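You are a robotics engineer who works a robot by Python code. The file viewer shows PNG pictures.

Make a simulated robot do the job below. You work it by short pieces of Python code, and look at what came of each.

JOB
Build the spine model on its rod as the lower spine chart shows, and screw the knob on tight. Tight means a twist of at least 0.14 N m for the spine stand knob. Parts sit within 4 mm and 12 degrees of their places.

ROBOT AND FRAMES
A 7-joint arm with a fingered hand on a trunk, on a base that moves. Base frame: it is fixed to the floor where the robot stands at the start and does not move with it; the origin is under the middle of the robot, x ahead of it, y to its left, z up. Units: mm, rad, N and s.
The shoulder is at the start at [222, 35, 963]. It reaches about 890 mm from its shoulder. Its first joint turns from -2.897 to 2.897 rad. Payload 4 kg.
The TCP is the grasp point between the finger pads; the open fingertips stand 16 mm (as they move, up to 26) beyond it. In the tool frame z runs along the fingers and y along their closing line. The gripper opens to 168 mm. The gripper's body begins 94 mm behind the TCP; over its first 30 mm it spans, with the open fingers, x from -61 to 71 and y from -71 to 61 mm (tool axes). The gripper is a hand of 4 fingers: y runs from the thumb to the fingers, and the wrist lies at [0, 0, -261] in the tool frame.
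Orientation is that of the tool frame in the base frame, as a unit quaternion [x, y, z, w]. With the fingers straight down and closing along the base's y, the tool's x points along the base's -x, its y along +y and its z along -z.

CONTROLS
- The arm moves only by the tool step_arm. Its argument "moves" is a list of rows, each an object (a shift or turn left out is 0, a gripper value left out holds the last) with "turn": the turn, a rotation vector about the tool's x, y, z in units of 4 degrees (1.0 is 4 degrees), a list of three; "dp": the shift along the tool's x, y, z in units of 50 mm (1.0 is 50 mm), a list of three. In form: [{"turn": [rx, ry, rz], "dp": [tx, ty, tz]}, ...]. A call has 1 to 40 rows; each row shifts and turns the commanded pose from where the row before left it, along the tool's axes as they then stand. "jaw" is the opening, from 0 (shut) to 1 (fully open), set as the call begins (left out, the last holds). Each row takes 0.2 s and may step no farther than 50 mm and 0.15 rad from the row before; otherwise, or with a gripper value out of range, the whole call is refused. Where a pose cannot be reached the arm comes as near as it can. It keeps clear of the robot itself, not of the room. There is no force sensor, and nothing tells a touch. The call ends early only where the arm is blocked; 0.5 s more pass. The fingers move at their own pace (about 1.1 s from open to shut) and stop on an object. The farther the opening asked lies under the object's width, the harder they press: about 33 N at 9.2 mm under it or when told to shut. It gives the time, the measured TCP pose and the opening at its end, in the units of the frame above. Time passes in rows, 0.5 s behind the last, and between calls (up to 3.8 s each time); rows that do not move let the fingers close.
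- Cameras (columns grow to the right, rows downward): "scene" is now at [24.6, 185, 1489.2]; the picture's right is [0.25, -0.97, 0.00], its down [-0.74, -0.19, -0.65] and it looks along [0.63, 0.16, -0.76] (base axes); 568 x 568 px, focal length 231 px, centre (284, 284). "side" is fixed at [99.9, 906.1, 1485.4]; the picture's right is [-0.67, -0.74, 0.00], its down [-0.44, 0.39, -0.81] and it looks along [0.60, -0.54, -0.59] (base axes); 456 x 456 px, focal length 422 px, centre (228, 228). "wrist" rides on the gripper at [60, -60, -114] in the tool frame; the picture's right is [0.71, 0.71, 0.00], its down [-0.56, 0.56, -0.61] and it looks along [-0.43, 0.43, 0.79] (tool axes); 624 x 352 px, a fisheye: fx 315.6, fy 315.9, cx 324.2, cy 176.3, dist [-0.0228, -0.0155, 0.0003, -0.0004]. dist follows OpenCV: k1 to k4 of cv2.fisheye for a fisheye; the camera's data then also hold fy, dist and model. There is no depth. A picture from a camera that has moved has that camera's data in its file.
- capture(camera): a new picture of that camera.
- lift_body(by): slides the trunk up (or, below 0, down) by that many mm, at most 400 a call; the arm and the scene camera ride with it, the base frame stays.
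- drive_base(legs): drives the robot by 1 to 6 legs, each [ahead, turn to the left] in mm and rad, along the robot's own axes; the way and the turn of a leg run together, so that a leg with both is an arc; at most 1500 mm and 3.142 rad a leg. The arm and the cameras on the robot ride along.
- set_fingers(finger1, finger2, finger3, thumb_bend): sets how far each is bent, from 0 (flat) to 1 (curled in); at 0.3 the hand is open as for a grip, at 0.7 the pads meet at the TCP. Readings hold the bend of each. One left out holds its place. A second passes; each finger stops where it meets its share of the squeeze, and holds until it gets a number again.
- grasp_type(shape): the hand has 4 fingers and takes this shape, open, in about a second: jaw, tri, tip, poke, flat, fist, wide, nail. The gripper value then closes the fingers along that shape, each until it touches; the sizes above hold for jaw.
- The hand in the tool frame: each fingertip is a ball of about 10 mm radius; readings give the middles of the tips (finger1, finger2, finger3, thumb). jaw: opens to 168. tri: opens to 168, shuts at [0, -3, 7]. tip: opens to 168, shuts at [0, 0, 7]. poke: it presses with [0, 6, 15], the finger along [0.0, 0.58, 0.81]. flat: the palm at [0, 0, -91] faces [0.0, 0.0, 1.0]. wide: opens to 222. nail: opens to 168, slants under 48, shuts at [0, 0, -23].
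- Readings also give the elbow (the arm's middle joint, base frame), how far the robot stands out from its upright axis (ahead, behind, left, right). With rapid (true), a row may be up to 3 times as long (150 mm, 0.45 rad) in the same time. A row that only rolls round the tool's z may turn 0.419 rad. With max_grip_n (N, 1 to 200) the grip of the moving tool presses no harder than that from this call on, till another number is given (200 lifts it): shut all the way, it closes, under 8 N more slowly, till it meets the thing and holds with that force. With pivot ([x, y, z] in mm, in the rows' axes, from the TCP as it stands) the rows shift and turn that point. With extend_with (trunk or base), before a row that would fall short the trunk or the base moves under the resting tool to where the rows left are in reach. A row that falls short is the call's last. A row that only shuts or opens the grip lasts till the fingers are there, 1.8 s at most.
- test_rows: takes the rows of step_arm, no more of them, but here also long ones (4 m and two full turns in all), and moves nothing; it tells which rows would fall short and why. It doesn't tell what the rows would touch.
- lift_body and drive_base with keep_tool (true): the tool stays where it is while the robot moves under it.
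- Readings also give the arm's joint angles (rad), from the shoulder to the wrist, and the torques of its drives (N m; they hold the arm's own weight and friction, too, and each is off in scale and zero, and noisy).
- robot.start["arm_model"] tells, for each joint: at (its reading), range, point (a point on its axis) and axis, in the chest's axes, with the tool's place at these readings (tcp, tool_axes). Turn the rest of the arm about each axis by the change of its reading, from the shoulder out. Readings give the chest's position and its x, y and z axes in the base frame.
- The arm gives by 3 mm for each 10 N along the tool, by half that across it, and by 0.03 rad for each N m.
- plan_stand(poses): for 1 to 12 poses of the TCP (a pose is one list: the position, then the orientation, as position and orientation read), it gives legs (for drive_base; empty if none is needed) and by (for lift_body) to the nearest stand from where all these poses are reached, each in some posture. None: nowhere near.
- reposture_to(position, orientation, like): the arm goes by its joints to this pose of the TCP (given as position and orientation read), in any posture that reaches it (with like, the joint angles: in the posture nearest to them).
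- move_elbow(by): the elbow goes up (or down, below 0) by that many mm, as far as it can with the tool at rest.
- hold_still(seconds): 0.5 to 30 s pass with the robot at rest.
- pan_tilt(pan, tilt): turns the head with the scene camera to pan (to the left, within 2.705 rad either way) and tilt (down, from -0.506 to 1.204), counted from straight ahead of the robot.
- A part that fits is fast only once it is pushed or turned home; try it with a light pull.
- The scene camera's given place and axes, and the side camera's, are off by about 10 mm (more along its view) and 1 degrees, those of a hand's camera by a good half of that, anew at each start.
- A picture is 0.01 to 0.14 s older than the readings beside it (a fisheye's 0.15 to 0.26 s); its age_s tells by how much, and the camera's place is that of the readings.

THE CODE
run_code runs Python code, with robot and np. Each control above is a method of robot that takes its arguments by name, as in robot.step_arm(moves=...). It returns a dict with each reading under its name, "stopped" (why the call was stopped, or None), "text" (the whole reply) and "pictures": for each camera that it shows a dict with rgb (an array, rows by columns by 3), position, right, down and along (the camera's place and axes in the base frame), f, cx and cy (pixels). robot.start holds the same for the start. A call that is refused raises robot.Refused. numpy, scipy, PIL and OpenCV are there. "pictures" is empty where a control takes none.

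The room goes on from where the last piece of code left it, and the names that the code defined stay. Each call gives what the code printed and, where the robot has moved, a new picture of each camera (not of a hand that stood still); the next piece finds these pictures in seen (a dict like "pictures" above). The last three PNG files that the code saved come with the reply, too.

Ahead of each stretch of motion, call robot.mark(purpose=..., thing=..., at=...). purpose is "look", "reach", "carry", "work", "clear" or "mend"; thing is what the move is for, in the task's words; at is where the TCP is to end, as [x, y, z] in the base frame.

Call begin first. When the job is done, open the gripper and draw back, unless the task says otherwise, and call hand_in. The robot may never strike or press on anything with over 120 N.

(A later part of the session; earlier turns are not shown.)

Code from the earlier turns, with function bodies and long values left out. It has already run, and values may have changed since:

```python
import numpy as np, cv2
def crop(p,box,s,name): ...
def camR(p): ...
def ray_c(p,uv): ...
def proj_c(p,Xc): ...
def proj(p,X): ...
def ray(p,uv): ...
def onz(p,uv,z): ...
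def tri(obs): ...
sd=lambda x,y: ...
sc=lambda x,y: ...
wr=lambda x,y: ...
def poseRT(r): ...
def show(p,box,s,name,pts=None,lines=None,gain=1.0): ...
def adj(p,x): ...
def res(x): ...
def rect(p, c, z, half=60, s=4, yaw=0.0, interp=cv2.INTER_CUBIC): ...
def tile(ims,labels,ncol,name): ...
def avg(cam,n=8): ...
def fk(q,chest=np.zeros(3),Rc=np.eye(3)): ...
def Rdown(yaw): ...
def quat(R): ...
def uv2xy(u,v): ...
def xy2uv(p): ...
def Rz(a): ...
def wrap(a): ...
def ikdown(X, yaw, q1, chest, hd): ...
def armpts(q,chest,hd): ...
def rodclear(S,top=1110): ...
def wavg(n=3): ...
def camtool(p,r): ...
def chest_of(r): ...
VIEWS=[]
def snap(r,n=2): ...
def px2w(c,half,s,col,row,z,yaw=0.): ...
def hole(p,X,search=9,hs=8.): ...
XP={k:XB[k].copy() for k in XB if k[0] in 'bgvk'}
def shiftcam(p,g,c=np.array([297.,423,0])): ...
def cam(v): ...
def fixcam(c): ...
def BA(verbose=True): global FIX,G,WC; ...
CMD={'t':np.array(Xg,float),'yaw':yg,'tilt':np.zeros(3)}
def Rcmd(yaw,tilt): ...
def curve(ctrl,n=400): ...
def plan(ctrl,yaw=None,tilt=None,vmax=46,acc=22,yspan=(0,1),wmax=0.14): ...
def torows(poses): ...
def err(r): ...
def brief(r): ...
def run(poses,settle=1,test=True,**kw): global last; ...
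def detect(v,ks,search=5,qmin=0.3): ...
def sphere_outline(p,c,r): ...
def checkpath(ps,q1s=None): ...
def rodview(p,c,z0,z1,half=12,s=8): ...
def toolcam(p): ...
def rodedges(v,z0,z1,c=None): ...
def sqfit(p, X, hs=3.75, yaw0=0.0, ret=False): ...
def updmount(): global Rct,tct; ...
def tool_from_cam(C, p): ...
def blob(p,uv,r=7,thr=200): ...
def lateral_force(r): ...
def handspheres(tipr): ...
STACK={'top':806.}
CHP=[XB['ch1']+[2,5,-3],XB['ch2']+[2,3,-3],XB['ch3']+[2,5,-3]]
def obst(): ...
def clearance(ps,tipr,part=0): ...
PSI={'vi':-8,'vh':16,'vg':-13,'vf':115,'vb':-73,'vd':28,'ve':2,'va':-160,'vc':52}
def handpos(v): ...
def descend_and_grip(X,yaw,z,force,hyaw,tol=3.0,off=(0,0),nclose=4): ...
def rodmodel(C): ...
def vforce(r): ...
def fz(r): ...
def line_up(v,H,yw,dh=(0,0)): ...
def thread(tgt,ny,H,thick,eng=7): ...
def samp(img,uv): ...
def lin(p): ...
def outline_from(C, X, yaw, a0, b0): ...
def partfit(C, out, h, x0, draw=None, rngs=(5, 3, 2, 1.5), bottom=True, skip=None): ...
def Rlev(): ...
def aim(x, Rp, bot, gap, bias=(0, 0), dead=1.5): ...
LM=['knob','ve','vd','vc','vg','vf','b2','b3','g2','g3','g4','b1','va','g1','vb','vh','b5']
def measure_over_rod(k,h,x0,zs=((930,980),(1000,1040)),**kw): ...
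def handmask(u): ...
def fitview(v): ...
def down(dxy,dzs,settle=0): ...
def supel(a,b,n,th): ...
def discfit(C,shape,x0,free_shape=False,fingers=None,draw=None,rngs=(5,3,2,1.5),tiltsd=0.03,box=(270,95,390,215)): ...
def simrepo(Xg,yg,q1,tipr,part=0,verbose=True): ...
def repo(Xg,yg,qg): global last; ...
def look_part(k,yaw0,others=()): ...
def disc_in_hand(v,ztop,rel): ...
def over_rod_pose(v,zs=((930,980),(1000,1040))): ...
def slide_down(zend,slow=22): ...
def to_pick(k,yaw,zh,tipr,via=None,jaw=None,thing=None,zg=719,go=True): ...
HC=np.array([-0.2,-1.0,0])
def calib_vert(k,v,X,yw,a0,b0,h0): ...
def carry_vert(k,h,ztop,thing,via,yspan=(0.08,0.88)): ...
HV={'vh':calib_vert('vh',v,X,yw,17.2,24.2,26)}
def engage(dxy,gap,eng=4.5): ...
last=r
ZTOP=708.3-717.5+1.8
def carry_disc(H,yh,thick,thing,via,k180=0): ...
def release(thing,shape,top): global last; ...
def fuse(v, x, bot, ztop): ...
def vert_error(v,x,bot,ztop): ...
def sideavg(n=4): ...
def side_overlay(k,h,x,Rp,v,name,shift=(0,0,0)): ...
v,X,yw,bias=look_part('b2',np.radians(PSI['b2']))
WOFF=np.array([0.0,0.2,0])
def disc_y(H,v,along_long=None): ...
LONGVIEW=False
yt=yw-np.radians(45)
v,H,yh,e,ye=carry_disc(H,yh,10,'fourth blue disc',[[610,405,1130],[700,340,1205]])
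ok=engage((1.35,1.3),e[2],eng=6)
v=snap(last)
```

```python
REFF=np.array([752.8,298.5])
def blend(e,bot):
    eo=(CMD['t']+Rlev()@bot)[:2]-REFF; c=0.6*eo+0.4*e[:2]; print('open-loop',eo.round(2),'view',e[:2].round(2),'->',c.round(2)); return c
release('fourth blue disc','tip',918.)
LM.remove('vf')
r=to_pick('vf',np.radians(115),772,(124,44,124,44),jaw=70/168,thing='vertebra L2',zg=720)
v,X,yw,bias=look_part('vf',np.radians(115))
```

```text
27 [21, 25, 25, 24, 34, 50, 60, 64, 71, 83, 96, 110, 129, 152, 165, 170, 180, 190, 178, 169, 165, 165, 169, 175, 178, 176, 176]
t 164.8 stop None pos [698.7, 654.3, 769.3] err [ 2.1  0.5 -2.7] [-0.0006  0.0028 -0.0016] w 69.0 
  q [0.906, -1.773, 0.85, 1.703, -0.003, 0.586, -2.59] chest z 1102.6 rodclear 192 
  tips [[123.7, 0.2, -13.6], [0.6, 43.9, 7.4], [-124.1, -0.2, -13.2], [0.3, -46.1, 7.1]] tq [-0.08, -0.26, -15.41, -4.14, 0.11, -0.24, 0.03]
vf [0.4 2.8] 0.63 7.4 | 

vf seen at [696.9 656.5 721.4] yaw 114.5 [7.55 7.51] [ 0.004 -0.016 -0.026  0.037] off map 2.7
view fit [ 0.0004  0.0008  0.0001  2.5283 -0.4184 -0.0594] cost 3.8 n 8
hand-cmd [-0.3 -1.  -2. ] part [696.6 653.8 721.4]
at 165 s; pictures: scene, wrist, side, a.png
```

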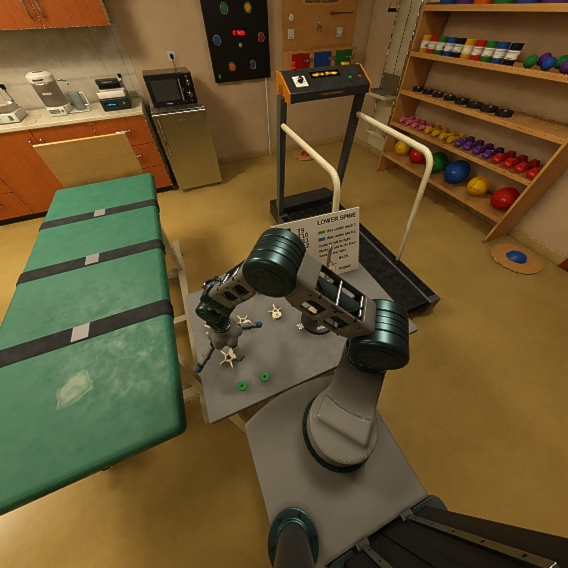

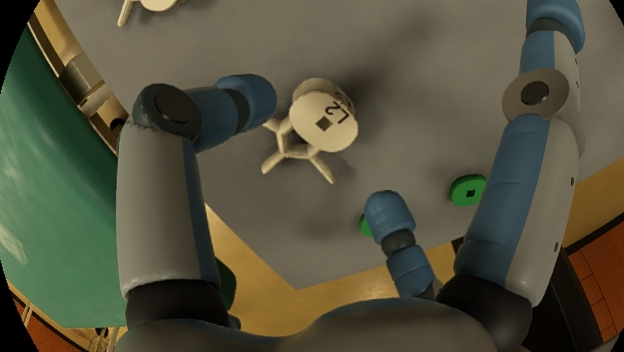

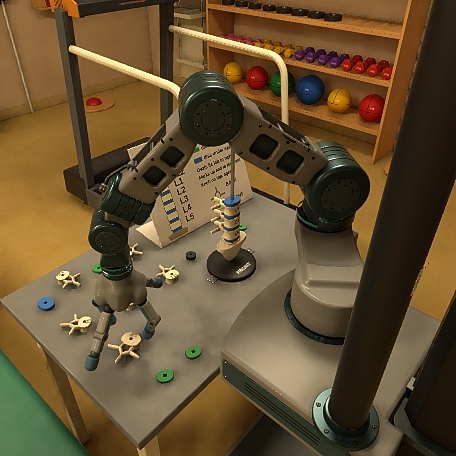

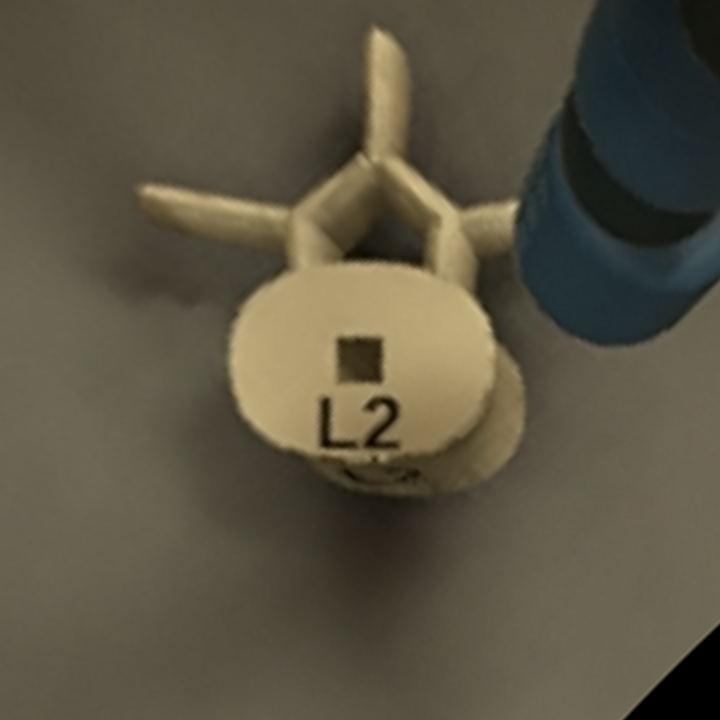

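```python
HV['vf']=calib_vert('vf',v,X,yw,16.5,22,25.3)
v=descend_and_grip(np.array([696.8,655.3,X[2]]),yw,720.5,12,0,off=-(np.array([0.5,0,0])+Rz(yw)@HC)[:2],tol=3.5)
ZT_=XP['vf'][2]-(720.5+last['position'][2])/2+1.6
v,x,Rp,bot,bias,e=carry_vert('vf',HV['vf'],ZT_,'vertebra L2',[[700,600,1120],[735,370,1205]])
bf=fuse(v,x,bot,ZT_); e=vert_error(v,x,bot,ZT_); c=blend(e,bf)
side_overlay('vf',HV['vf'],x,Rp,v,'b.png',shift=handpos(v)[0]@(bf-bot))
```

```text
outline back 16.4 front 16.7 half-width 21.9, med res 0.29
height 22.0 [-0.014 -0.034 -0.048]
t 166.1 stop None pos [695.7, 655.0, 719.3] err [ 0.4 -0.1 -1.2] [ 0.0005  0.0044 -0.004 ] w 69.0 
  q [0.894, -1.765, 0.995, 1.649, -0.003, 0.501, -2.574] chest z 1102.1 rodclear 188 
  tips [[123.7, 0.2, -13.6], [0.6, 43.9, 7.4], [-124.1, -0.2, -13.2], [0.3, -46.1, 7.1]] tq [-0.36, -0.06, -15.9, -3.76, 0.02, -0.23, -0.05]
before closing: part [ 1.5 -1.5] 0.66 7.1
t 168.3 stop None pos [695.5, 654.9, 719.5] err [ 0.2 -0.2 -1. ] [ 0.0005  0.0044 -0.0029] w 40.7 
  q [0.894, -1.766, 0.993, 1.651, -0.003, 0.499, -2.576] chest z 1102.1 rodclear 189 
  tips [[106.3, 0.4, -0.1], [0.6, 31.8, 5.7], [-107.0, -0.2, 0.1], [-0.2, -26.7, 6.3]] tq [-0.66, 0.21, -15.77, -4.01, 0.03, -0.14, -0.01]
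top [-0.11  1.23  3.35] bottom [ -0.98   1.56 -20.43] rot deg [ 0.8  2.1 -0.3] med res 0.28 n 158 bottom res 0.06
20 [200, 198, 197, 196, 193, 191, 193, 203, 197, 190, 186, 168, 142, 120, 98, 81]
t 172.9 stop None pos [753.5, 295.0, 1131.6] err [ 0.5 -1.5 -2.1] [-0.0001  0.002  -0.0037] w 40.6 
  q [1.201, -1.115, -0.007, 1.609, -0.012, 1.541, -1.646] chest z 1103.7 rodclear 163 
  tips [[97.5, 0.4, 4.5], [0.6, 31.8, 5.7], [-96.9, 0.4, 5.1], [-0.2, -26.7, 6.3]] tq [-1.16, 0.44, -8.89, -6.36, 0.08, -0.07, 0.02]
knob [ 1.1 -1.5] 0.63 6.0 | 
view fit [-0.0004  0.0022  0.0006  0.4169  0.1107  0.0425] cost 1.6 n 10
top [0.42 1.9  3.24] bottom [ -0.51   1.4  -20.54] rot deg [-1.3  2.2 -3.1] med res 0.19 n 164 bottom res -0.07
hand-cmd [-0.1 -1.9 -1.2] mouth-tip [ 0.33 -2.    4.72] part rot [-1.1  2.4 -2.9]
depth: y 1.65 vs fingers 1.25, z 3.2 vs grasp 3.0 -> scale -0.0021
depth: y 1.65 vs fingers 1.25, z 3.2 vs grasp 3.0 -> scale -0.0021
fused mouth-tip [ 0.22 -2.35  5.01]
open-loop [-0.63 -0.83] view [ 0.22 -2.35] -> [-0.29 -1.44]
at 173 s; pictures: scene, wrist, side, a.png, b.png
```

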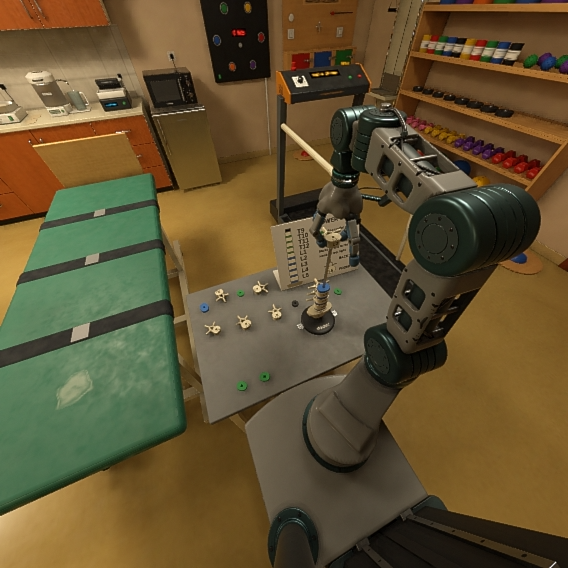

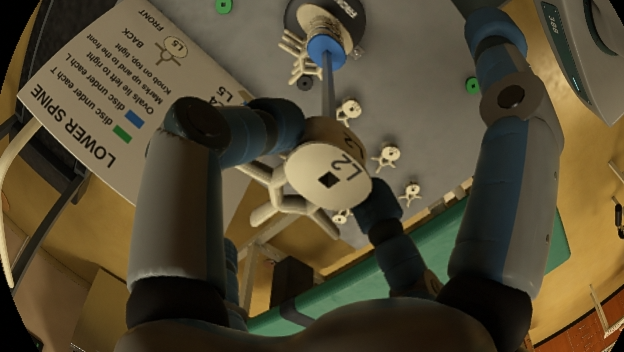

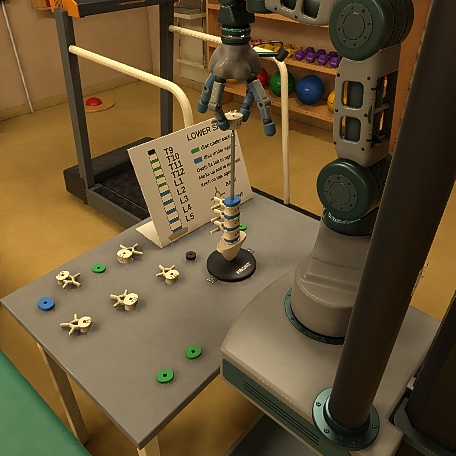

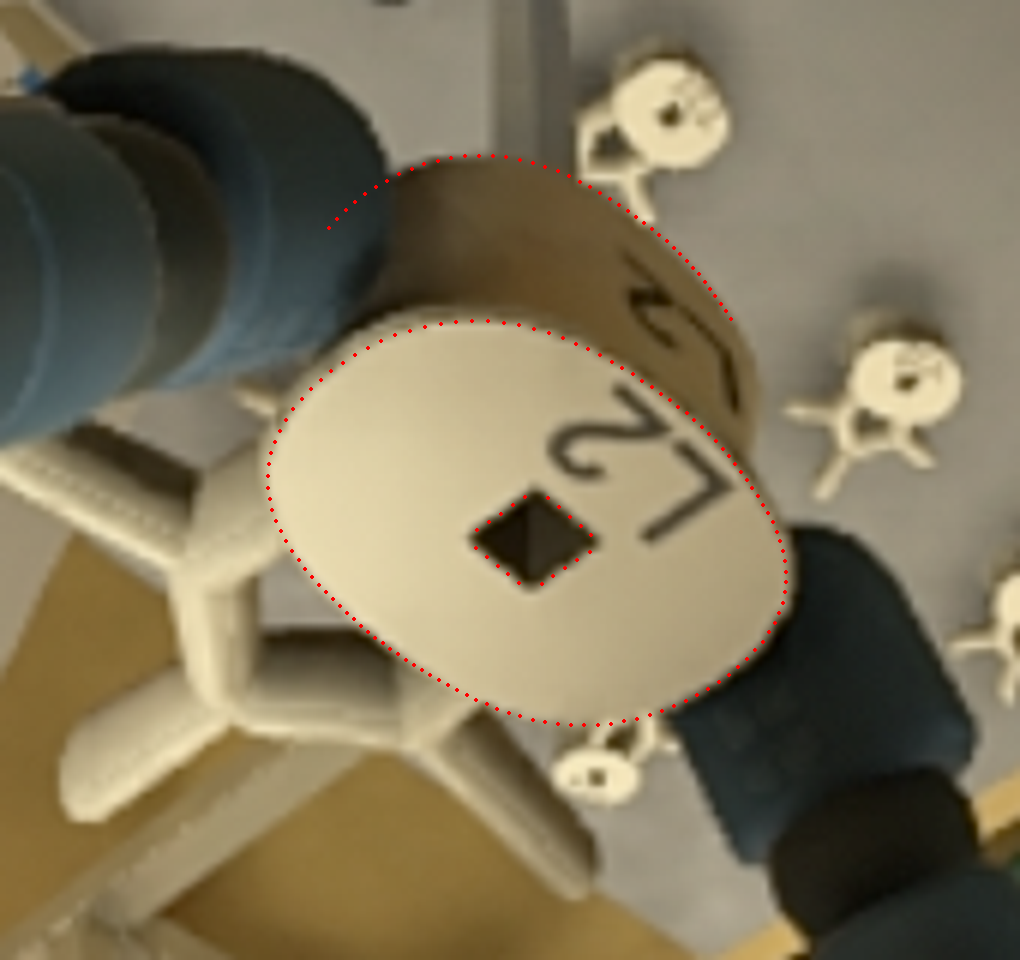

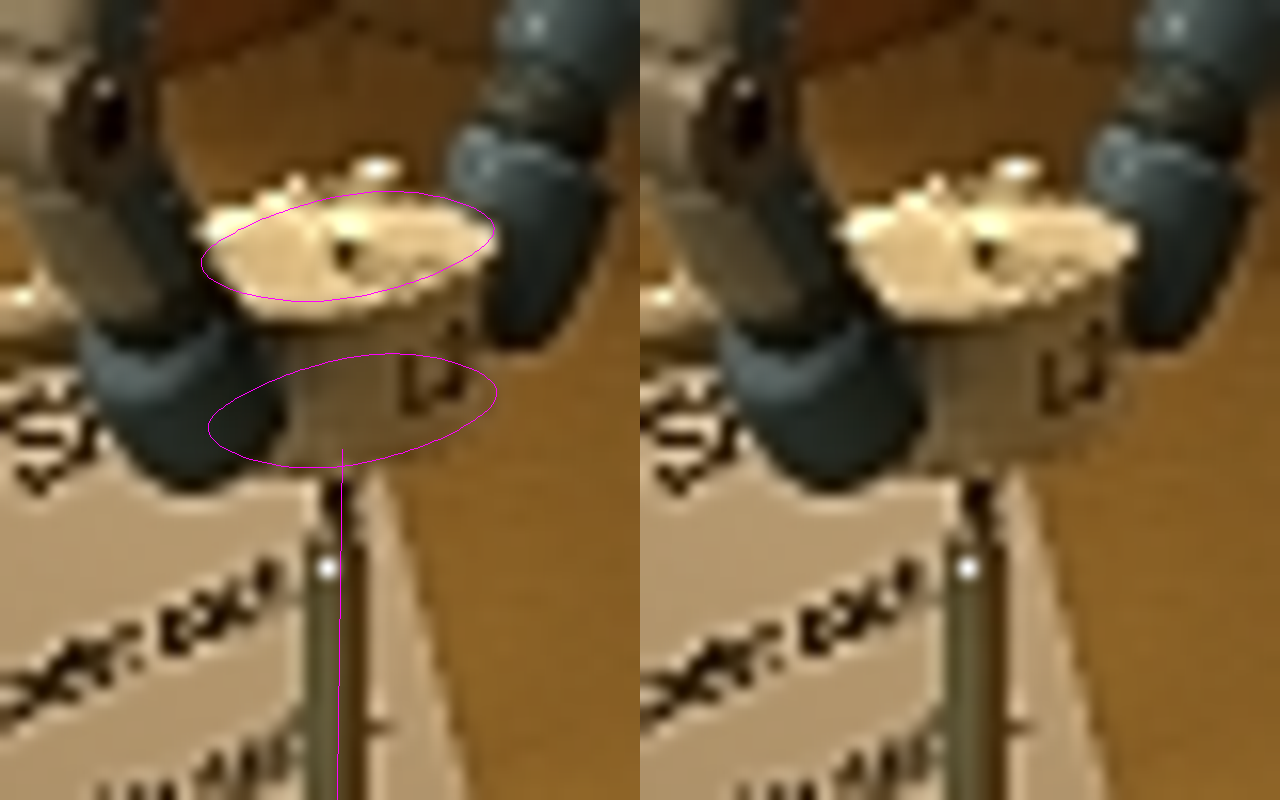

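```python
def engage(dxy,gap,eng=4.5,dyaw=0.):
    n=int(np.ceil((gap+eng)/2.2)); t=CMD['t'].copy(); y=CMD['yaw']+dyaw
    dz=np.linspace(0,gap+eng,n+1)[1:]
    if np.hypot(*dxy)>1 and gap<5.5: dz=np.r_[0.3,dz]
    r=run([(t+[dxy[0],dxy[1],-d],y,CMD['tilt']) for d in dz],settle=0); print('side',lateral_force(r),'up',fz(r))
    return fz(r)<3 and np.hypot(*lateral_force(r))<3.5
ok=engage((0.25,1.6),4.2,eng=4.5,dyaw=np.radians(2.5))
if ok: slide_down(1040,slow=27)
print(CMD, (CMD['t']+Rlev()@bf).round(1))
```

```text
t 174.1 stop None pos [753.1, 298.2, 1124.7] err [-0.1  0.1 -0.3] [-0.0002  0.002  -0.0053] w 40.6 
  q [1.206, -1.131, -0.01, 1.642, -0.009, 1.511, -1.682] chest z 1103.7 rodclear 155 
  tips [[97.5, 0.4, 4.5], [0.6, 31.8, 5.7], [-96.9, 0.4, 5.1], [-0.2, -26.7, 6.3]] tq [-0.28, -0.16, -8.97, -6.44, 0.06, -0.17, -0.01]
side [-0.3  0.5] up -0.9
t 176.2 stop None pos [754.4, 298.3, 1099.1] err [ 1.2  0.2 -0.5] [-0.0002  0.002  -0.0053] w 40.6 
  q [1.22, -1.15, -0.002, 1.717, -0.002, 1.426, -1.684] chest z 1103.7 rodclear 131 
  tips [[97.5, 0.4, 4.5], [-0.3, 29.8, 6.1], [-96.9, 0.4, 5.1], [0.4, -26.9, 7.1]] tq [-0.23, -0.07, -8.86, -6.39, 0.0, -0.18, 0.01]
side [-0.3  0.2] up -0.3
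t 177.7 stop None pos [753.8, 297.8, 1039.2] err [ 0.6 -0.3 -0.8] [-0.0002  0.002  -0.0053] w 40.6 
  q [1.246, -1.18, 0.044, 1.878, -0.002, 1.222, -1.681] chest z 1103.7 rodclear 69 
  tips [[97.5, 0.4, 4.5], [-0.3, 29.8, 6.1], [-96.9, 0.4, 5.1], [0.4, -26.9, 7.1]] tq [-0.41, 0.21, -9.44, -6.51, 0.06, -0.28, -0.01]
side [-0.7  0.4] up -0.8
{'t': array([ 753.21009394,  298.09811477, 1040.        ]), 'yaw': np.float64(0.16746045895324052), 'tilt': array([0., 0., 0.])} [ 752.4  299.2 1019.8]
at 178 s; pictures: scene, wrist, side
```

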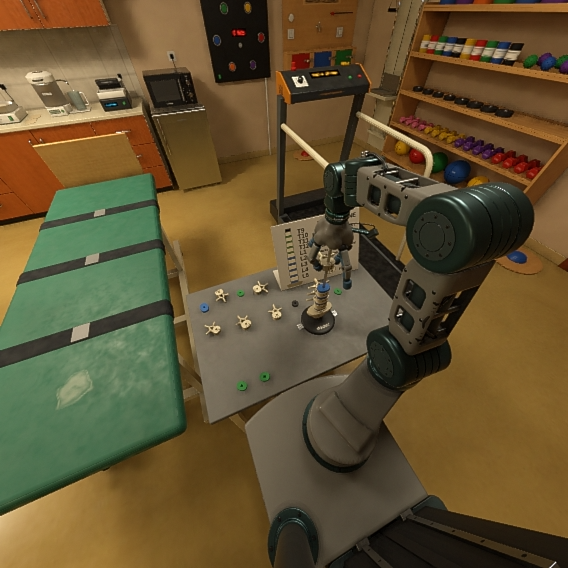

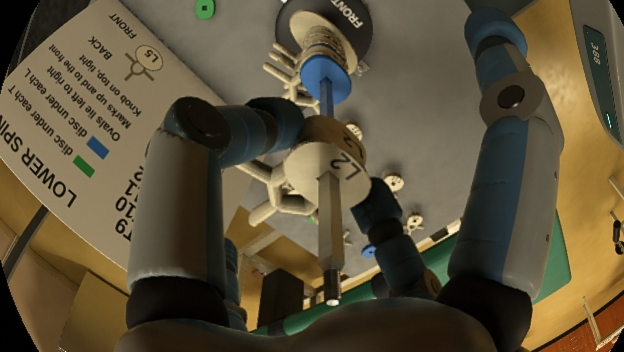

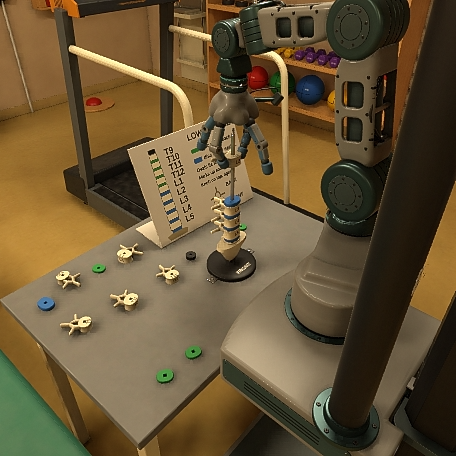

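```python
REFF=np.array([752.75,298.6])
release('vertebra L2','jaw',943.)
LM.remove('b1')
r=to_pick('b1',np.radians(PSI['b1']+135),742,(40,)*4,jaw=62/168,thing='fifth blue disc',zg=717)
v,X,yw,bias=look_part('b1',np.radians(PSI['b1']+180))
```

```text
21 [22, 21, 20, 38, 60, 77, 103, 133, 161, 188, 205, 204, 208, 219, 228, 226, 226, 229, 232, 233, 232]
t 183.3 stop None pos [947.2, 749.9, 739.0] err [ 0.7  0.2 -3. ] [ 0.0007  0.0027 -0.0038] w 60.9 
  q [0.072, -0.585, 1.382, 0.73, -0.005, 1.031, -1.976] chest z 1101.6 rodclear 191 
  tips [[40.9, 0.5, 6.8], [-0.6, 40.3, 6.6], [-39.6, 0.0, 6.6], [-0.1, -39.6, 7.3]] tq [-0.41, -0.39, -18.89, -5.8, -0.07, -0.2, 0.04]
b1 [0.7 1.2] 0.63 7.5 | 

b1 seen at [947.4 750.8 708.3] yaw 105.3 [7.7  7.47] [-0.025 -0.007  0.033 -0.001] off map 1.5
view fit [ 0.0005  0.0006  0.0001  0.9043 -0.7544 -0.055 ] cost 1.6 n 8
hand-cmd [-1.6 -0.1 -3.6] part [946.7 749.6 708.3]
at 183 s; pictures: scene, wrist, side, a.png
```

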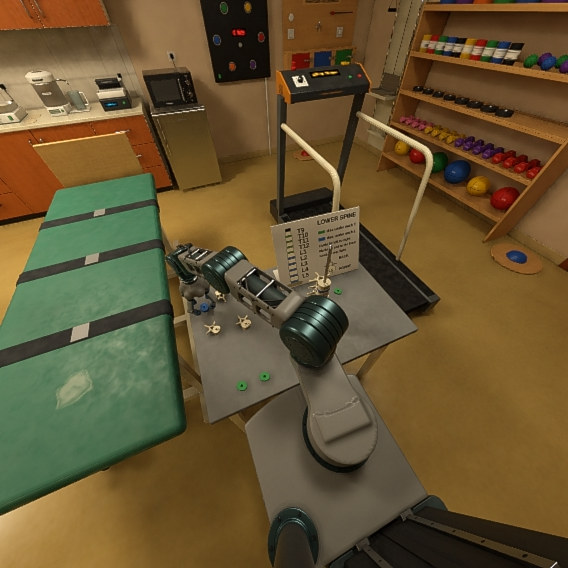

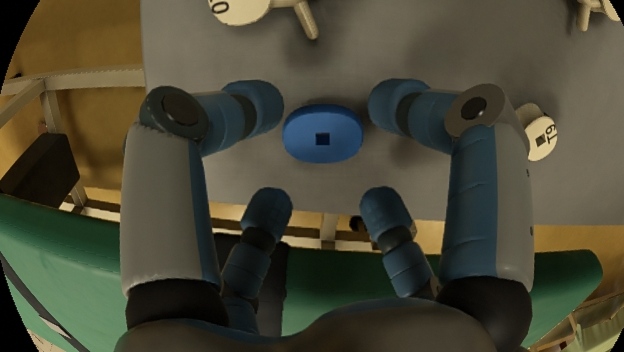

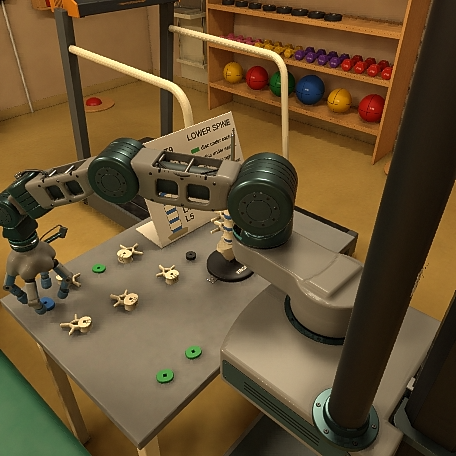

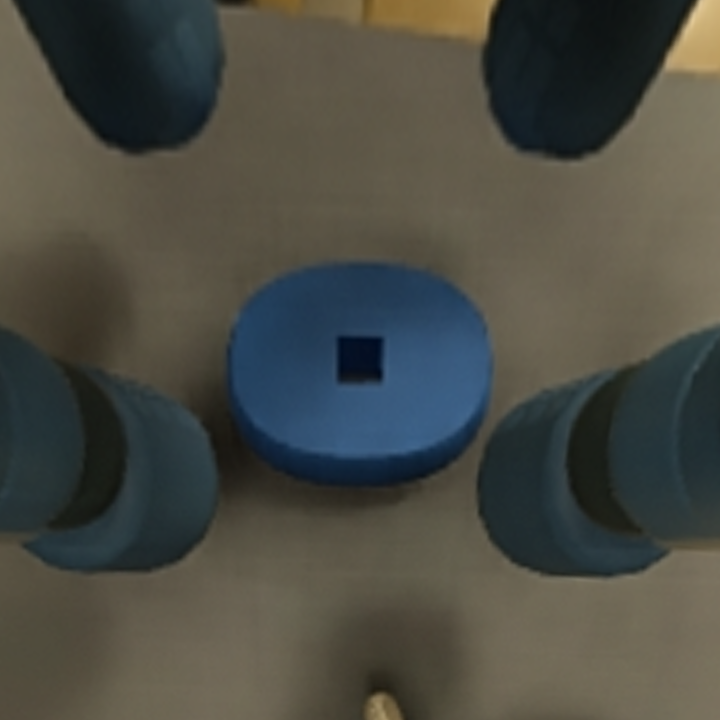

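```python
yt=yw-np.radians(45)
v=descend_and_grip(np.array([947.1,750.3,X[2]]),yt,718.2,10,0,off=-(np.array([-0.5,0.2,0])+Rz(yt)@HC)[:2]); print('up',fz(last))
H,yh=disc_in_hand(v,ZTOP,np.radians(45))
if last['position'][2]>718.6: raise RuntimeError('high grip')
ZS=((990,1015),(1015,1040))
v,H,yh,e,ye=carry_disc(H,yh,10,'fifth blue disc',[[860,620,1090],[765,370,1205]])
c=blend(e,H-[0,0,10])
```

```text
t 184.2 stop None pos [948.6, 751.2, 717.2] err [ 1.8  0.4 -1. ] [-0.001   0.0017 -0.0027] w 61.1 
  q [0.037, -0.536, 1.443, 0.688, -0.005, 1.012, -1.997] chest z 1101.7 rodclear 194 
  tips [[40.5, 0.2, 6.9], [-0.6, 40.3, 6.6], [-39.6, 0.0, 6.6], [-0.1, -39.6, 7.3]] tq [-1.05, 0.28, -17.03, -5.57, 0.12, -0.26, -0.06]
before closing: part [-0.3  2.5] 0.65 7.6
t 185.6 stop None pos [948.8, 751.2, 717.5] err [ 2.   0.4 -0.7] [ 0.0017  0.001  -0.0027] w 37.1 
  q [0.037, -0.538, 1.442, 0.688, -0.005, 1.012, -1.997] chest z 1101.6 rodclear 194 
  tips [[27.6, 0.0, 7.0], [0.1, 28.1, 6.9], [-29.0, 0.1, 7.2], [-0.1, -27.9, 7.0]] tq [-1.15, 0.67, -16.91, -5.55, 0.0, -0.13, 0.04]
up 3.6
disc in hand [-0.93 -0.71 -7.4 ] 46.1 [7.48 7.57] q 0.63 fingers mid [0.7 0.1]
20 [233, 233, 231, 229, 230, 234, 235, 227, 226, 229, 215, 179, 148, 124, 105, 84, 70] yaw -39.3
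t 190.5 stop None pos [752.1, 297.2, 1129.9] err [-0.9 -0.7 -0.7] [ 0.0019 -0.0007 -0.002 ] w 36.9 
  q [1.075, -0.965, -0.082, 1.696, -0.007, 1.527, -0.866] chest z 1102.6 rodclear 161 
  tips [[27.0, -0.4, 5.2], [0.0, 26.9, 6.1], [-27.2, 0.3, 5.6], [-0.3, -26.9, 6.0]] tq [-0.86, 0.13, -7.68, -6.63, 0.07, -0.08, -0.02]
REJ knob [-2.   0.1] 0.56 9.0 | ve [ 0.5 -0.7] 0.61 6.9 | g4 [ 0.4 -1. ] 0.6 7.0 | 
view fit [ 0.0004  0.0012  0.0002 -0.0517 -0.0996  0.0195] cost 8.5 n 12
disc in hand [ 0.08 -0.09 -7.4 ] 45.0 [7.43 7.37] q 0.84 fingers mid [0.1 0. ]
radial: camera -0.01 fingers -0.79
hand-cmd [-1.1 -1.1 -0.7] mouth-tip [-0.29 -1.28  5.29] yaw err -1.2
open-loop [-0.1  -0.87] view [-0.29 -1.28] -> [-0.17 -1.03]
at 191 s; pictures: scene, wrist, side, a.png
```

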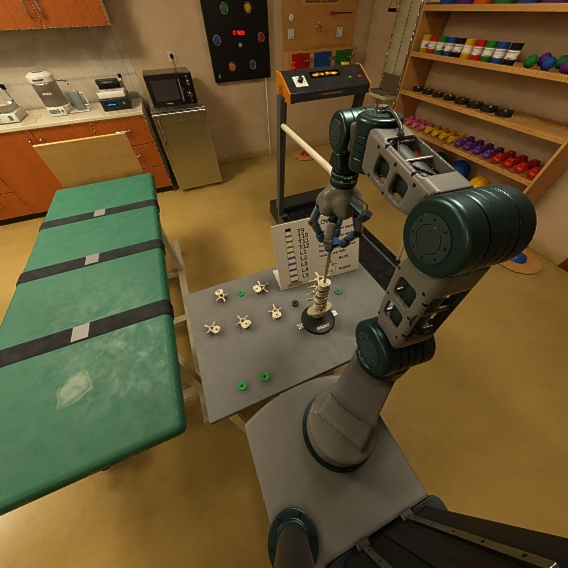

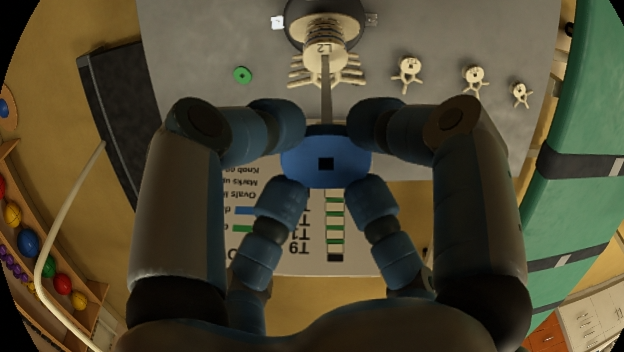

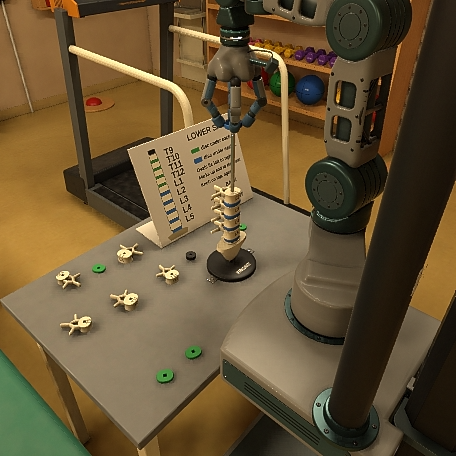

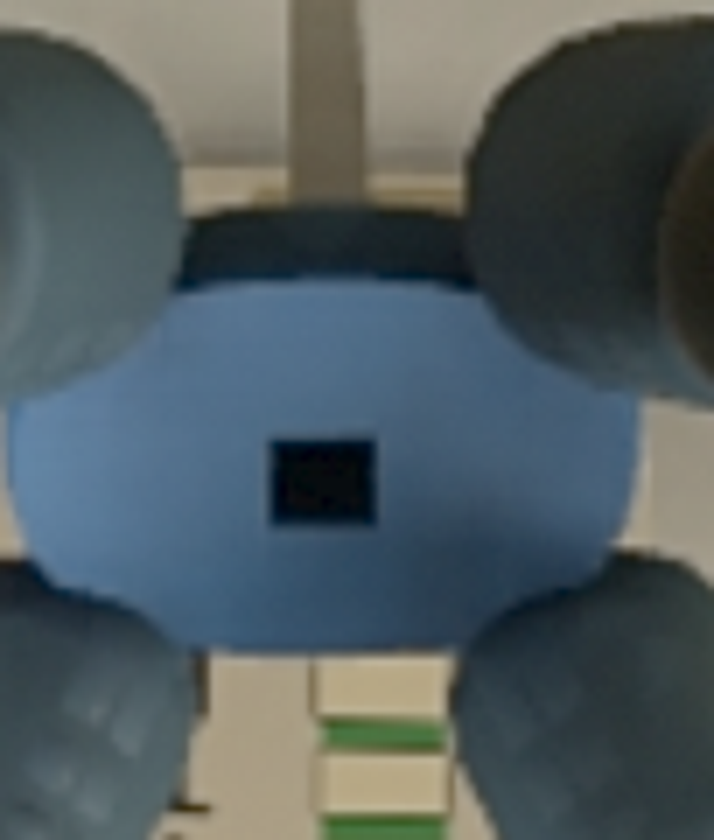

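```python
ok=engage((0.1,0.8),e[2],eng=6,dyaw=np.radians(1.1))
if ok: slide_down(1036,slow=23)
print((CMD['t']+Rlev()@H).round(1))
C=cam(VIEWS[2]); pts_=np.array([CHP[0],CHP[0]+0.3*(CHP[2]-CHP[0]),CHP[0]+0.6*(CHP[2]-CHP[0])])
show(C,(380,80,480,200),8,'a.png',proj(C,pts_),gain=1.3)
C=cam(VIEWS[1]); pts_=np.array([CHP[0],CHP[0]+0.3*(CHP[2]-CHP[0]),CHP[0]+0.6*(CHP[2]-CHP[0]),CHP[2],XP['vb']])
show(C,(60,0,300,130),5,'b.png',proj(C,pts_),gain=1.3)
```

```text
t 192.3 stop None pos [753.4, 298.4, 1117.3] err [ 0.3 -0.3 -2. ] [0.     0.     0.0003] w 36.9 
  q [1.082, -0.976, -0.079, 1.735, -0.007, 1.485, -0.885] chest z 1102.6 rodclear 148 
  tips [[27.0, -0.4, 5.2], [0.0, 26.9, 6.1], [-27.2, 0.3, 5.6], [-0.3, -26.9, 6.0]] tq [-0.69, 0.17, -8.01, -6.5, 0.09, -0.08, -0.03]
side [0.1 0.6] up -0.6
t 194.2 stop None pos [753.2, 298.9, 1096.4] err [ 0.1  0.2 -0.7] [0.     0.     0.0003] w 36.7 
  q [1.093, -0.991, -0.075, 1.808, -0.003, 1.408, -0.883] chest z 1102.6 rodclear 126 
  tips [[27.0, -0.4, 5.2], [0.0, 26.9, 6.1], [-27.2, 0.3, 5.6], [-0.3, -26.9, 6.0]] tq [-0.58, 0.29, -7.89, -6.66, -0.02, -0.09, -0.01]
side [0. 0.] up -0.0
t 196.0 stop None pos [752.5, 299.1, 1035.1] err [-0.6  0.4 -0.9] [0.     0.     0.0003] w 36.7 
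  q [1.11, -1.016, -0.033, 1.977, -0.002, 1.199, -0.88] chest z 1102.6 rodclear 65 
  tips [[27.0, -0.4, 5.2], [0.0, 26.9, 6.1], [-27.2, 0.3, 5.6], [-0.3, -26.9, 6.0]] tq [-0.49, 0.16, -8.42, -6.36, 0.01, -0.06, -0.01]
side [0.2 0.1] up -0.6
[ 752.8  298.5 1028.6]
at 196 s; pictures: scene, wrist, side, a.png, b.png
```

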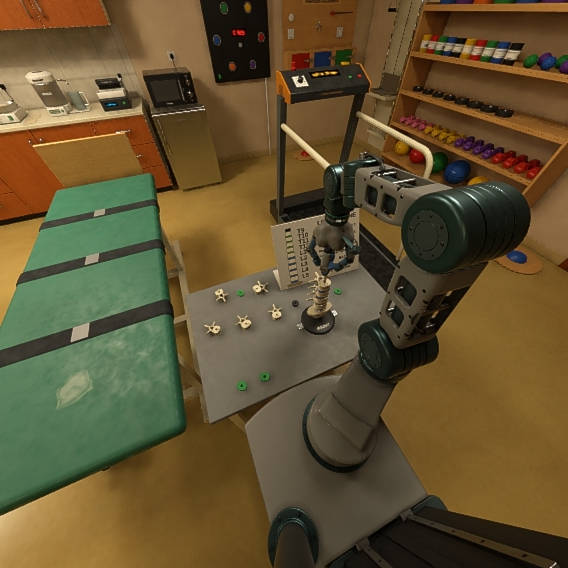

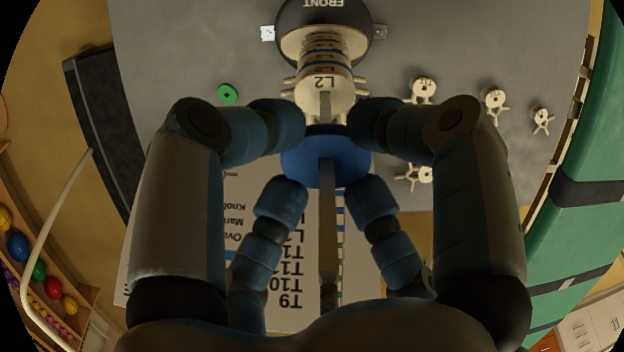

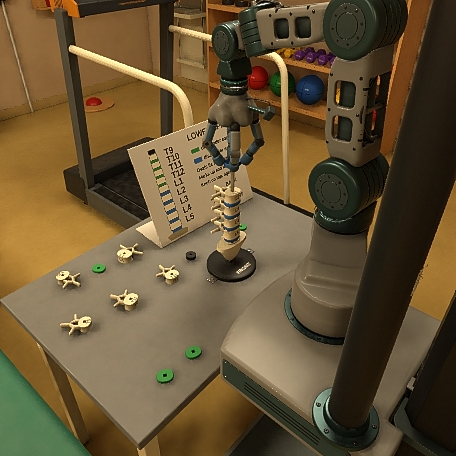

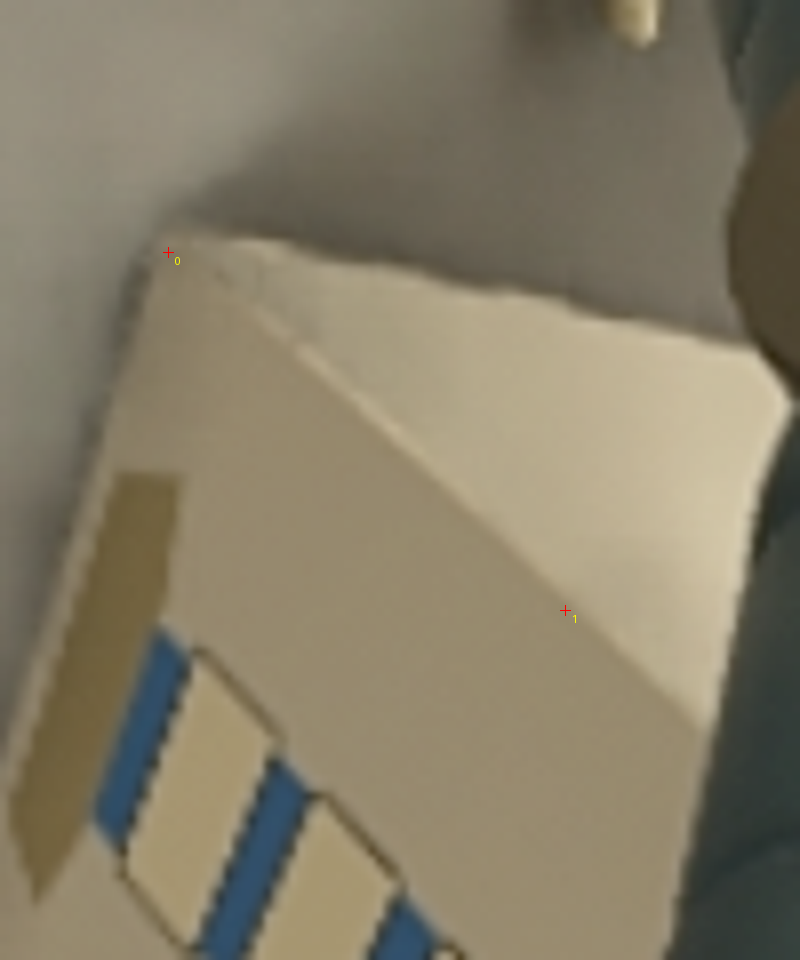

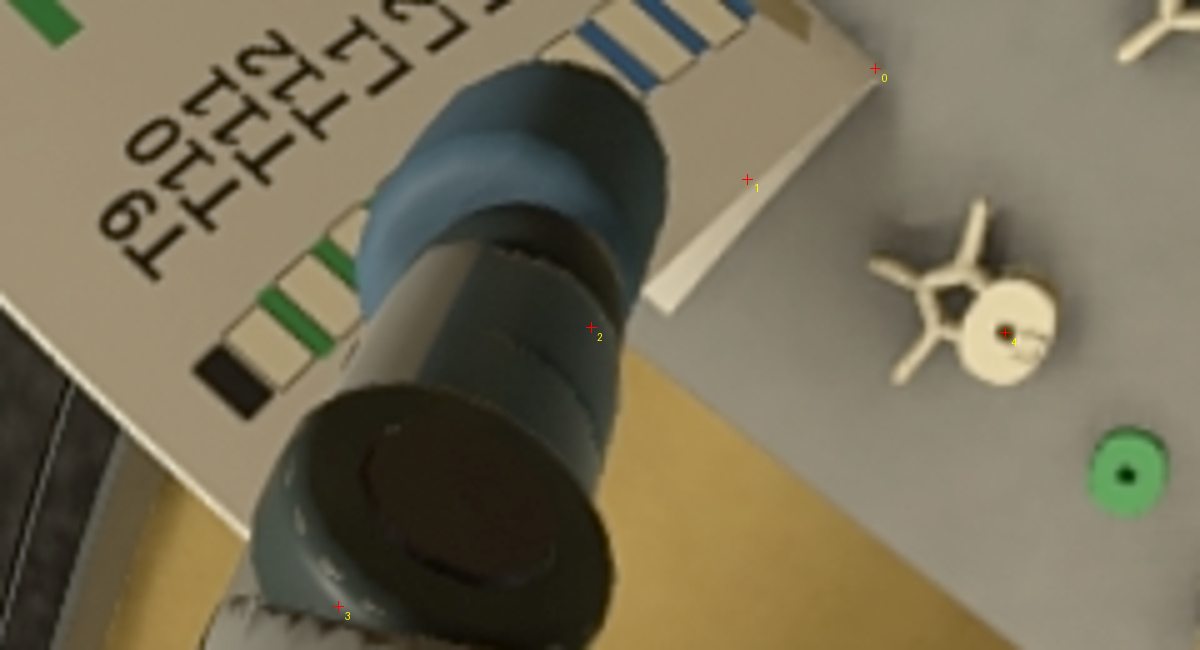

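```python
print(HV, {k:XP[k].round(1) for k in XP}, PSI, ZS, WOFF)
STACK['top']=953.
t=CMD['t']; h=XP['vb']; d=(h[:2]-t[:2]); u=d/np.linalg.norm(d); yw=np.radians(-73)
ps=plan([[t[0],t[1],1150],[*(t[:2]+u*25),1195],[860,440,1160],[935,545,1000],[h[0]-12,h[1]+38,772]],yaw=yw,yspan=(0.12,0.92),acc=20)
print(len(ps),clearance(ps,(124,44,124,44)))
print(robot.test_rows(moves=torows(ps))['text'])
```

```text
{'vh': 26.612613630101198, 'vg': 25.996444437422237, 'vf': 23.8} {'b1': array([946.5, 749.7, 708.3]), 'va': array([1002.5,  677.6,  718.6]), 'g1': array([980.9, 586.6, 705.4]), 'vb': array([970.8, 509.3, 721.1]), 'vc': array([816.4, 708. , 716.4]), 'vd': array([806.4, 588.7, 719.6]), 've': array([813. , 458.1, 719. ]), 'vf': array([696.6, 653.8, 721.4]), 'vg': array([671.3, 536.4, 722.7]), 'g2': array([578.2, 645.9, 705.4]), 'g3': array([586.7, 563.3, 705.4]), 'b2': array([607. , 413.6, 708.3]), 'b3': array([628.9, 317.9, 708.3]), 'b4': array([874. , 311.2, 708.3]), 'knob': array([850.6, 365.7, 713.4]), 'g4': array([863.1, 157.7, 705.4]), 'vh': array([836.7,  51.2, 723.7]), 'vi': array([636. , 116.9, 724.7]), 'b5': array([698.9,   0.1, 708.3]), 'tip': array([ 751.8,  297.9, 1107.2])} {'vi': -8, 'vh': 16, 'vg': -13, 'vf': 115, 'vb': -73, 'vd': 28, 've': 2, 'va': -160, 'vc': 52, 'b5': np.float64(81.40764669919571), 'b3': np.float64(-15.655958225776995), 'b2': np.float64(86.14940207501974), 'b1': np.float64(-75.19509562033696), 'g4': np.float64(-43.10688838646971), 'g1': np.float64(-56.924636050196156), 'g2': np.float64(nan), 'g3': np.float64(-14.018197237161983)} ((990, 1015), (1015, 1040)) [0.  0.2 0. ]
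18 [23, 25, 23, 35, 53, 66, 85, 106, 125, 113, 80, 55, 37, 23, 11, 9, 11, 15]
every row is in reach
fingertips at the last pose, as now bent (base frame): [[951.0, 573.0, 765.0], [985.0, 555.0, 765.0], [967.0, 521.0, 765.0], [933.0, 539.0, 765.0]]
at 196 s; pictures: scene, wrist, side
```

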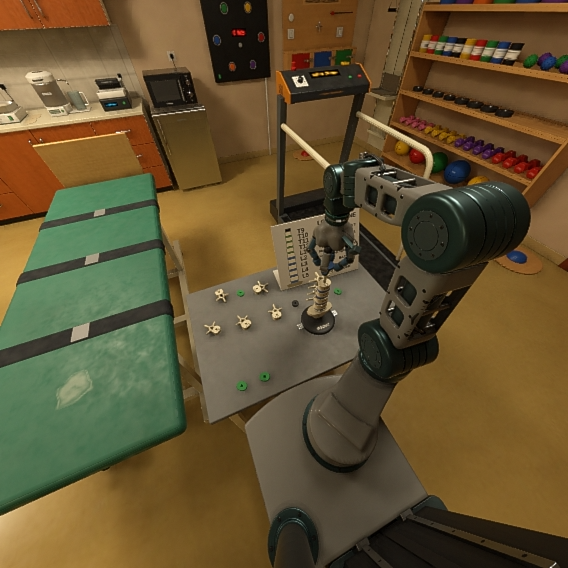

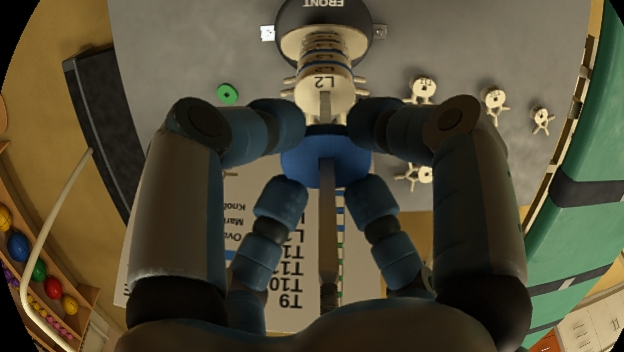

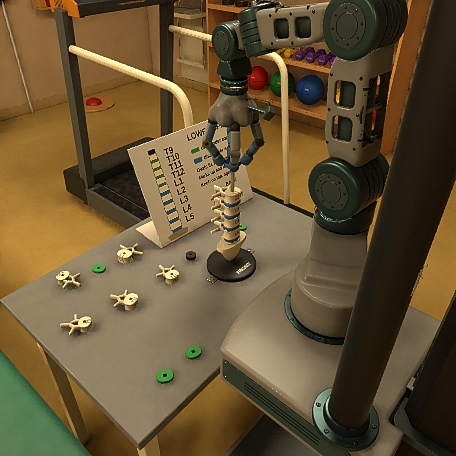

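```python
ps=plan([[t[0],t[1],1150],[*(t[:2]+u*25),1195],[850,450,1160],[925,565,990],[h[0]-16,h[1]+46,850],[h[0]-12,h[1]+38,772]],yaw=yw,yspan=(0.12,0.92),acc=20)
c=clearance(ps,(124,44,124,44)); print(len(ps),c)
assert min(c)>=13
release('fifth blue disc','tip',953.)
LM.remove('vb')
robot.mark(purpose='reach',thing='vertebra L1',at=[971,509,720.5])
r=run(ps,settle=2,jaw=70/168)
v,X,yw,bias=look_part('vb',np.radians(-73),others=('g1','ve','vd','va','knob'))
```

```text
18 [23, 25, 23, 36, 54, 68, 90, 113, 134, 120, 88, 65, 47, 32, 19, 13, 14, 16]
t 201.0 stop None pos [961.2, 545.5, 770.3] err [ 2.4 -1.8 -1.7] [ 0.0016 -0.0012  0.0027] w 70.2 
  q [0.433, -0.67, 1.04, 1.292, -0.002, 0.808, 0.058] chest z 1100.1 rodclear 111 
  tips [[124.6, 0.2, -11.9], [0.4, 43.8, 7.8], [-123.0, 0.1, -13.3], [-0.5, -45.0, 6.0]] tq [-1.35, 0.41, -16.8, -5.57, -0.05, -0.16, 0.03]
vb [ 0.2 -0.1] 0.61 7.4 | 
g1 [0.5 0.2] 0.8 7.5 | ve [-0.   0.2] 0.67 7.5 | vd fail | REJ va [1.5 0. ] 0.33 8.0 | knob [0.  0.5] 0.72 5.8 | 
vb seen at [970.9 509.2 721.1] yaw -68.9 [7.58 7.53] [ 0.007 -0.001 -0.015  0.009] off map 0.1
view fit [ 0.0001 -0.0005 -0.0017 -0.0497 -0.2307  0.2027] cost 1.5 n 14
hand-cmd [-0.4 -1.6 -2. ] part [970.6 509.2 721.1]
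at 201 s; pictures: scene, wrist, side, a.png
```

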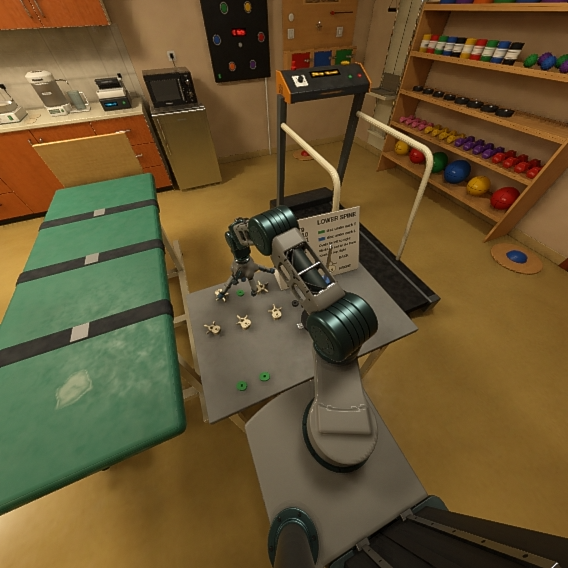

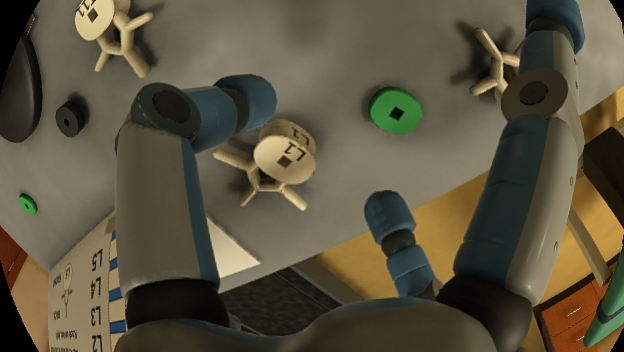

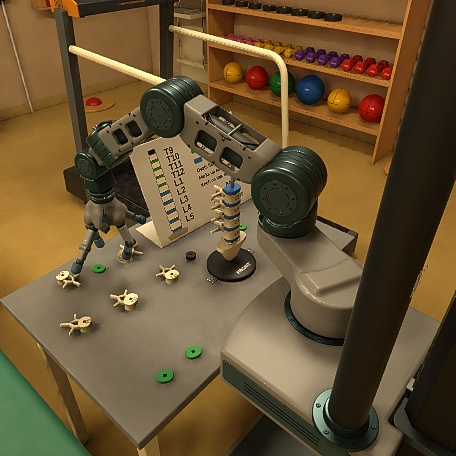

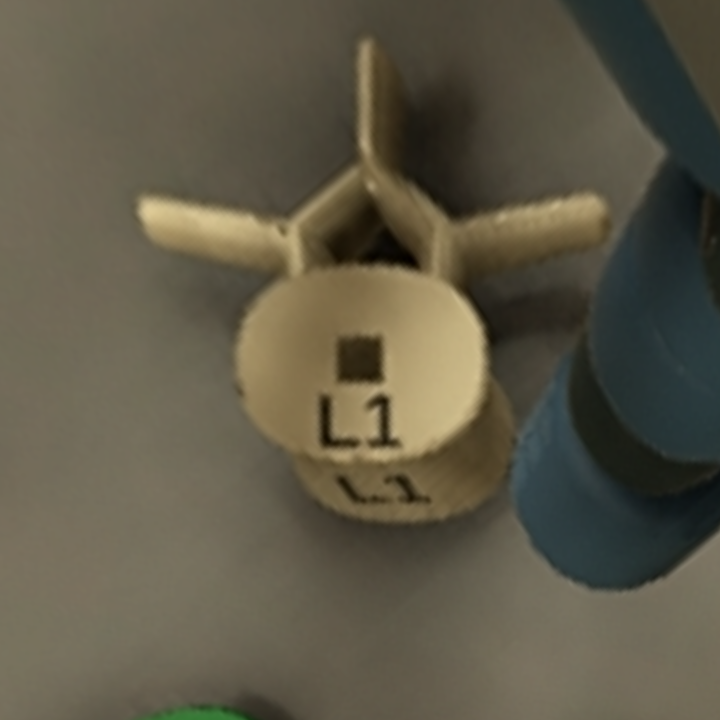

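```python
HV['vb']=calib_vert('vb',v,X,yw,16.2,20.8,22.5)
off=-(0.7*bias+Rz(yw)@HC)[:2]; tgt=np.array([X[0]+off[0],X[1]+off[1],720.5]); print(tgt)
ps=plan([[tgt[0]-3,tgt[1]+6,752],[tgt[0],tgt[1],736],tgt],yaw=yw,vmax=22,acc=12,yspan=(0,0.6))
print(clearance(ps,(124,44,124,44)),[p[0].round(1).tolist() for p in ps])
```

```text
outline back 15.9 front 17.0 half-width 20.6, med res 0.20
height 21.4 [ 0.013 -0.015 -0.041]
[971.93361264 510.45353185 720.5       ]
[15, 16, 20, 23, 26] [[960.7, 541.7, 768.2], [965.4, 527.7, 756.9], [970.0, 515.0, 740.6], [971.8, 510.7, 725.1], [971.9, 510.5, 720.5]]
at 201 s; pictures: none, as the robot has not moved
```

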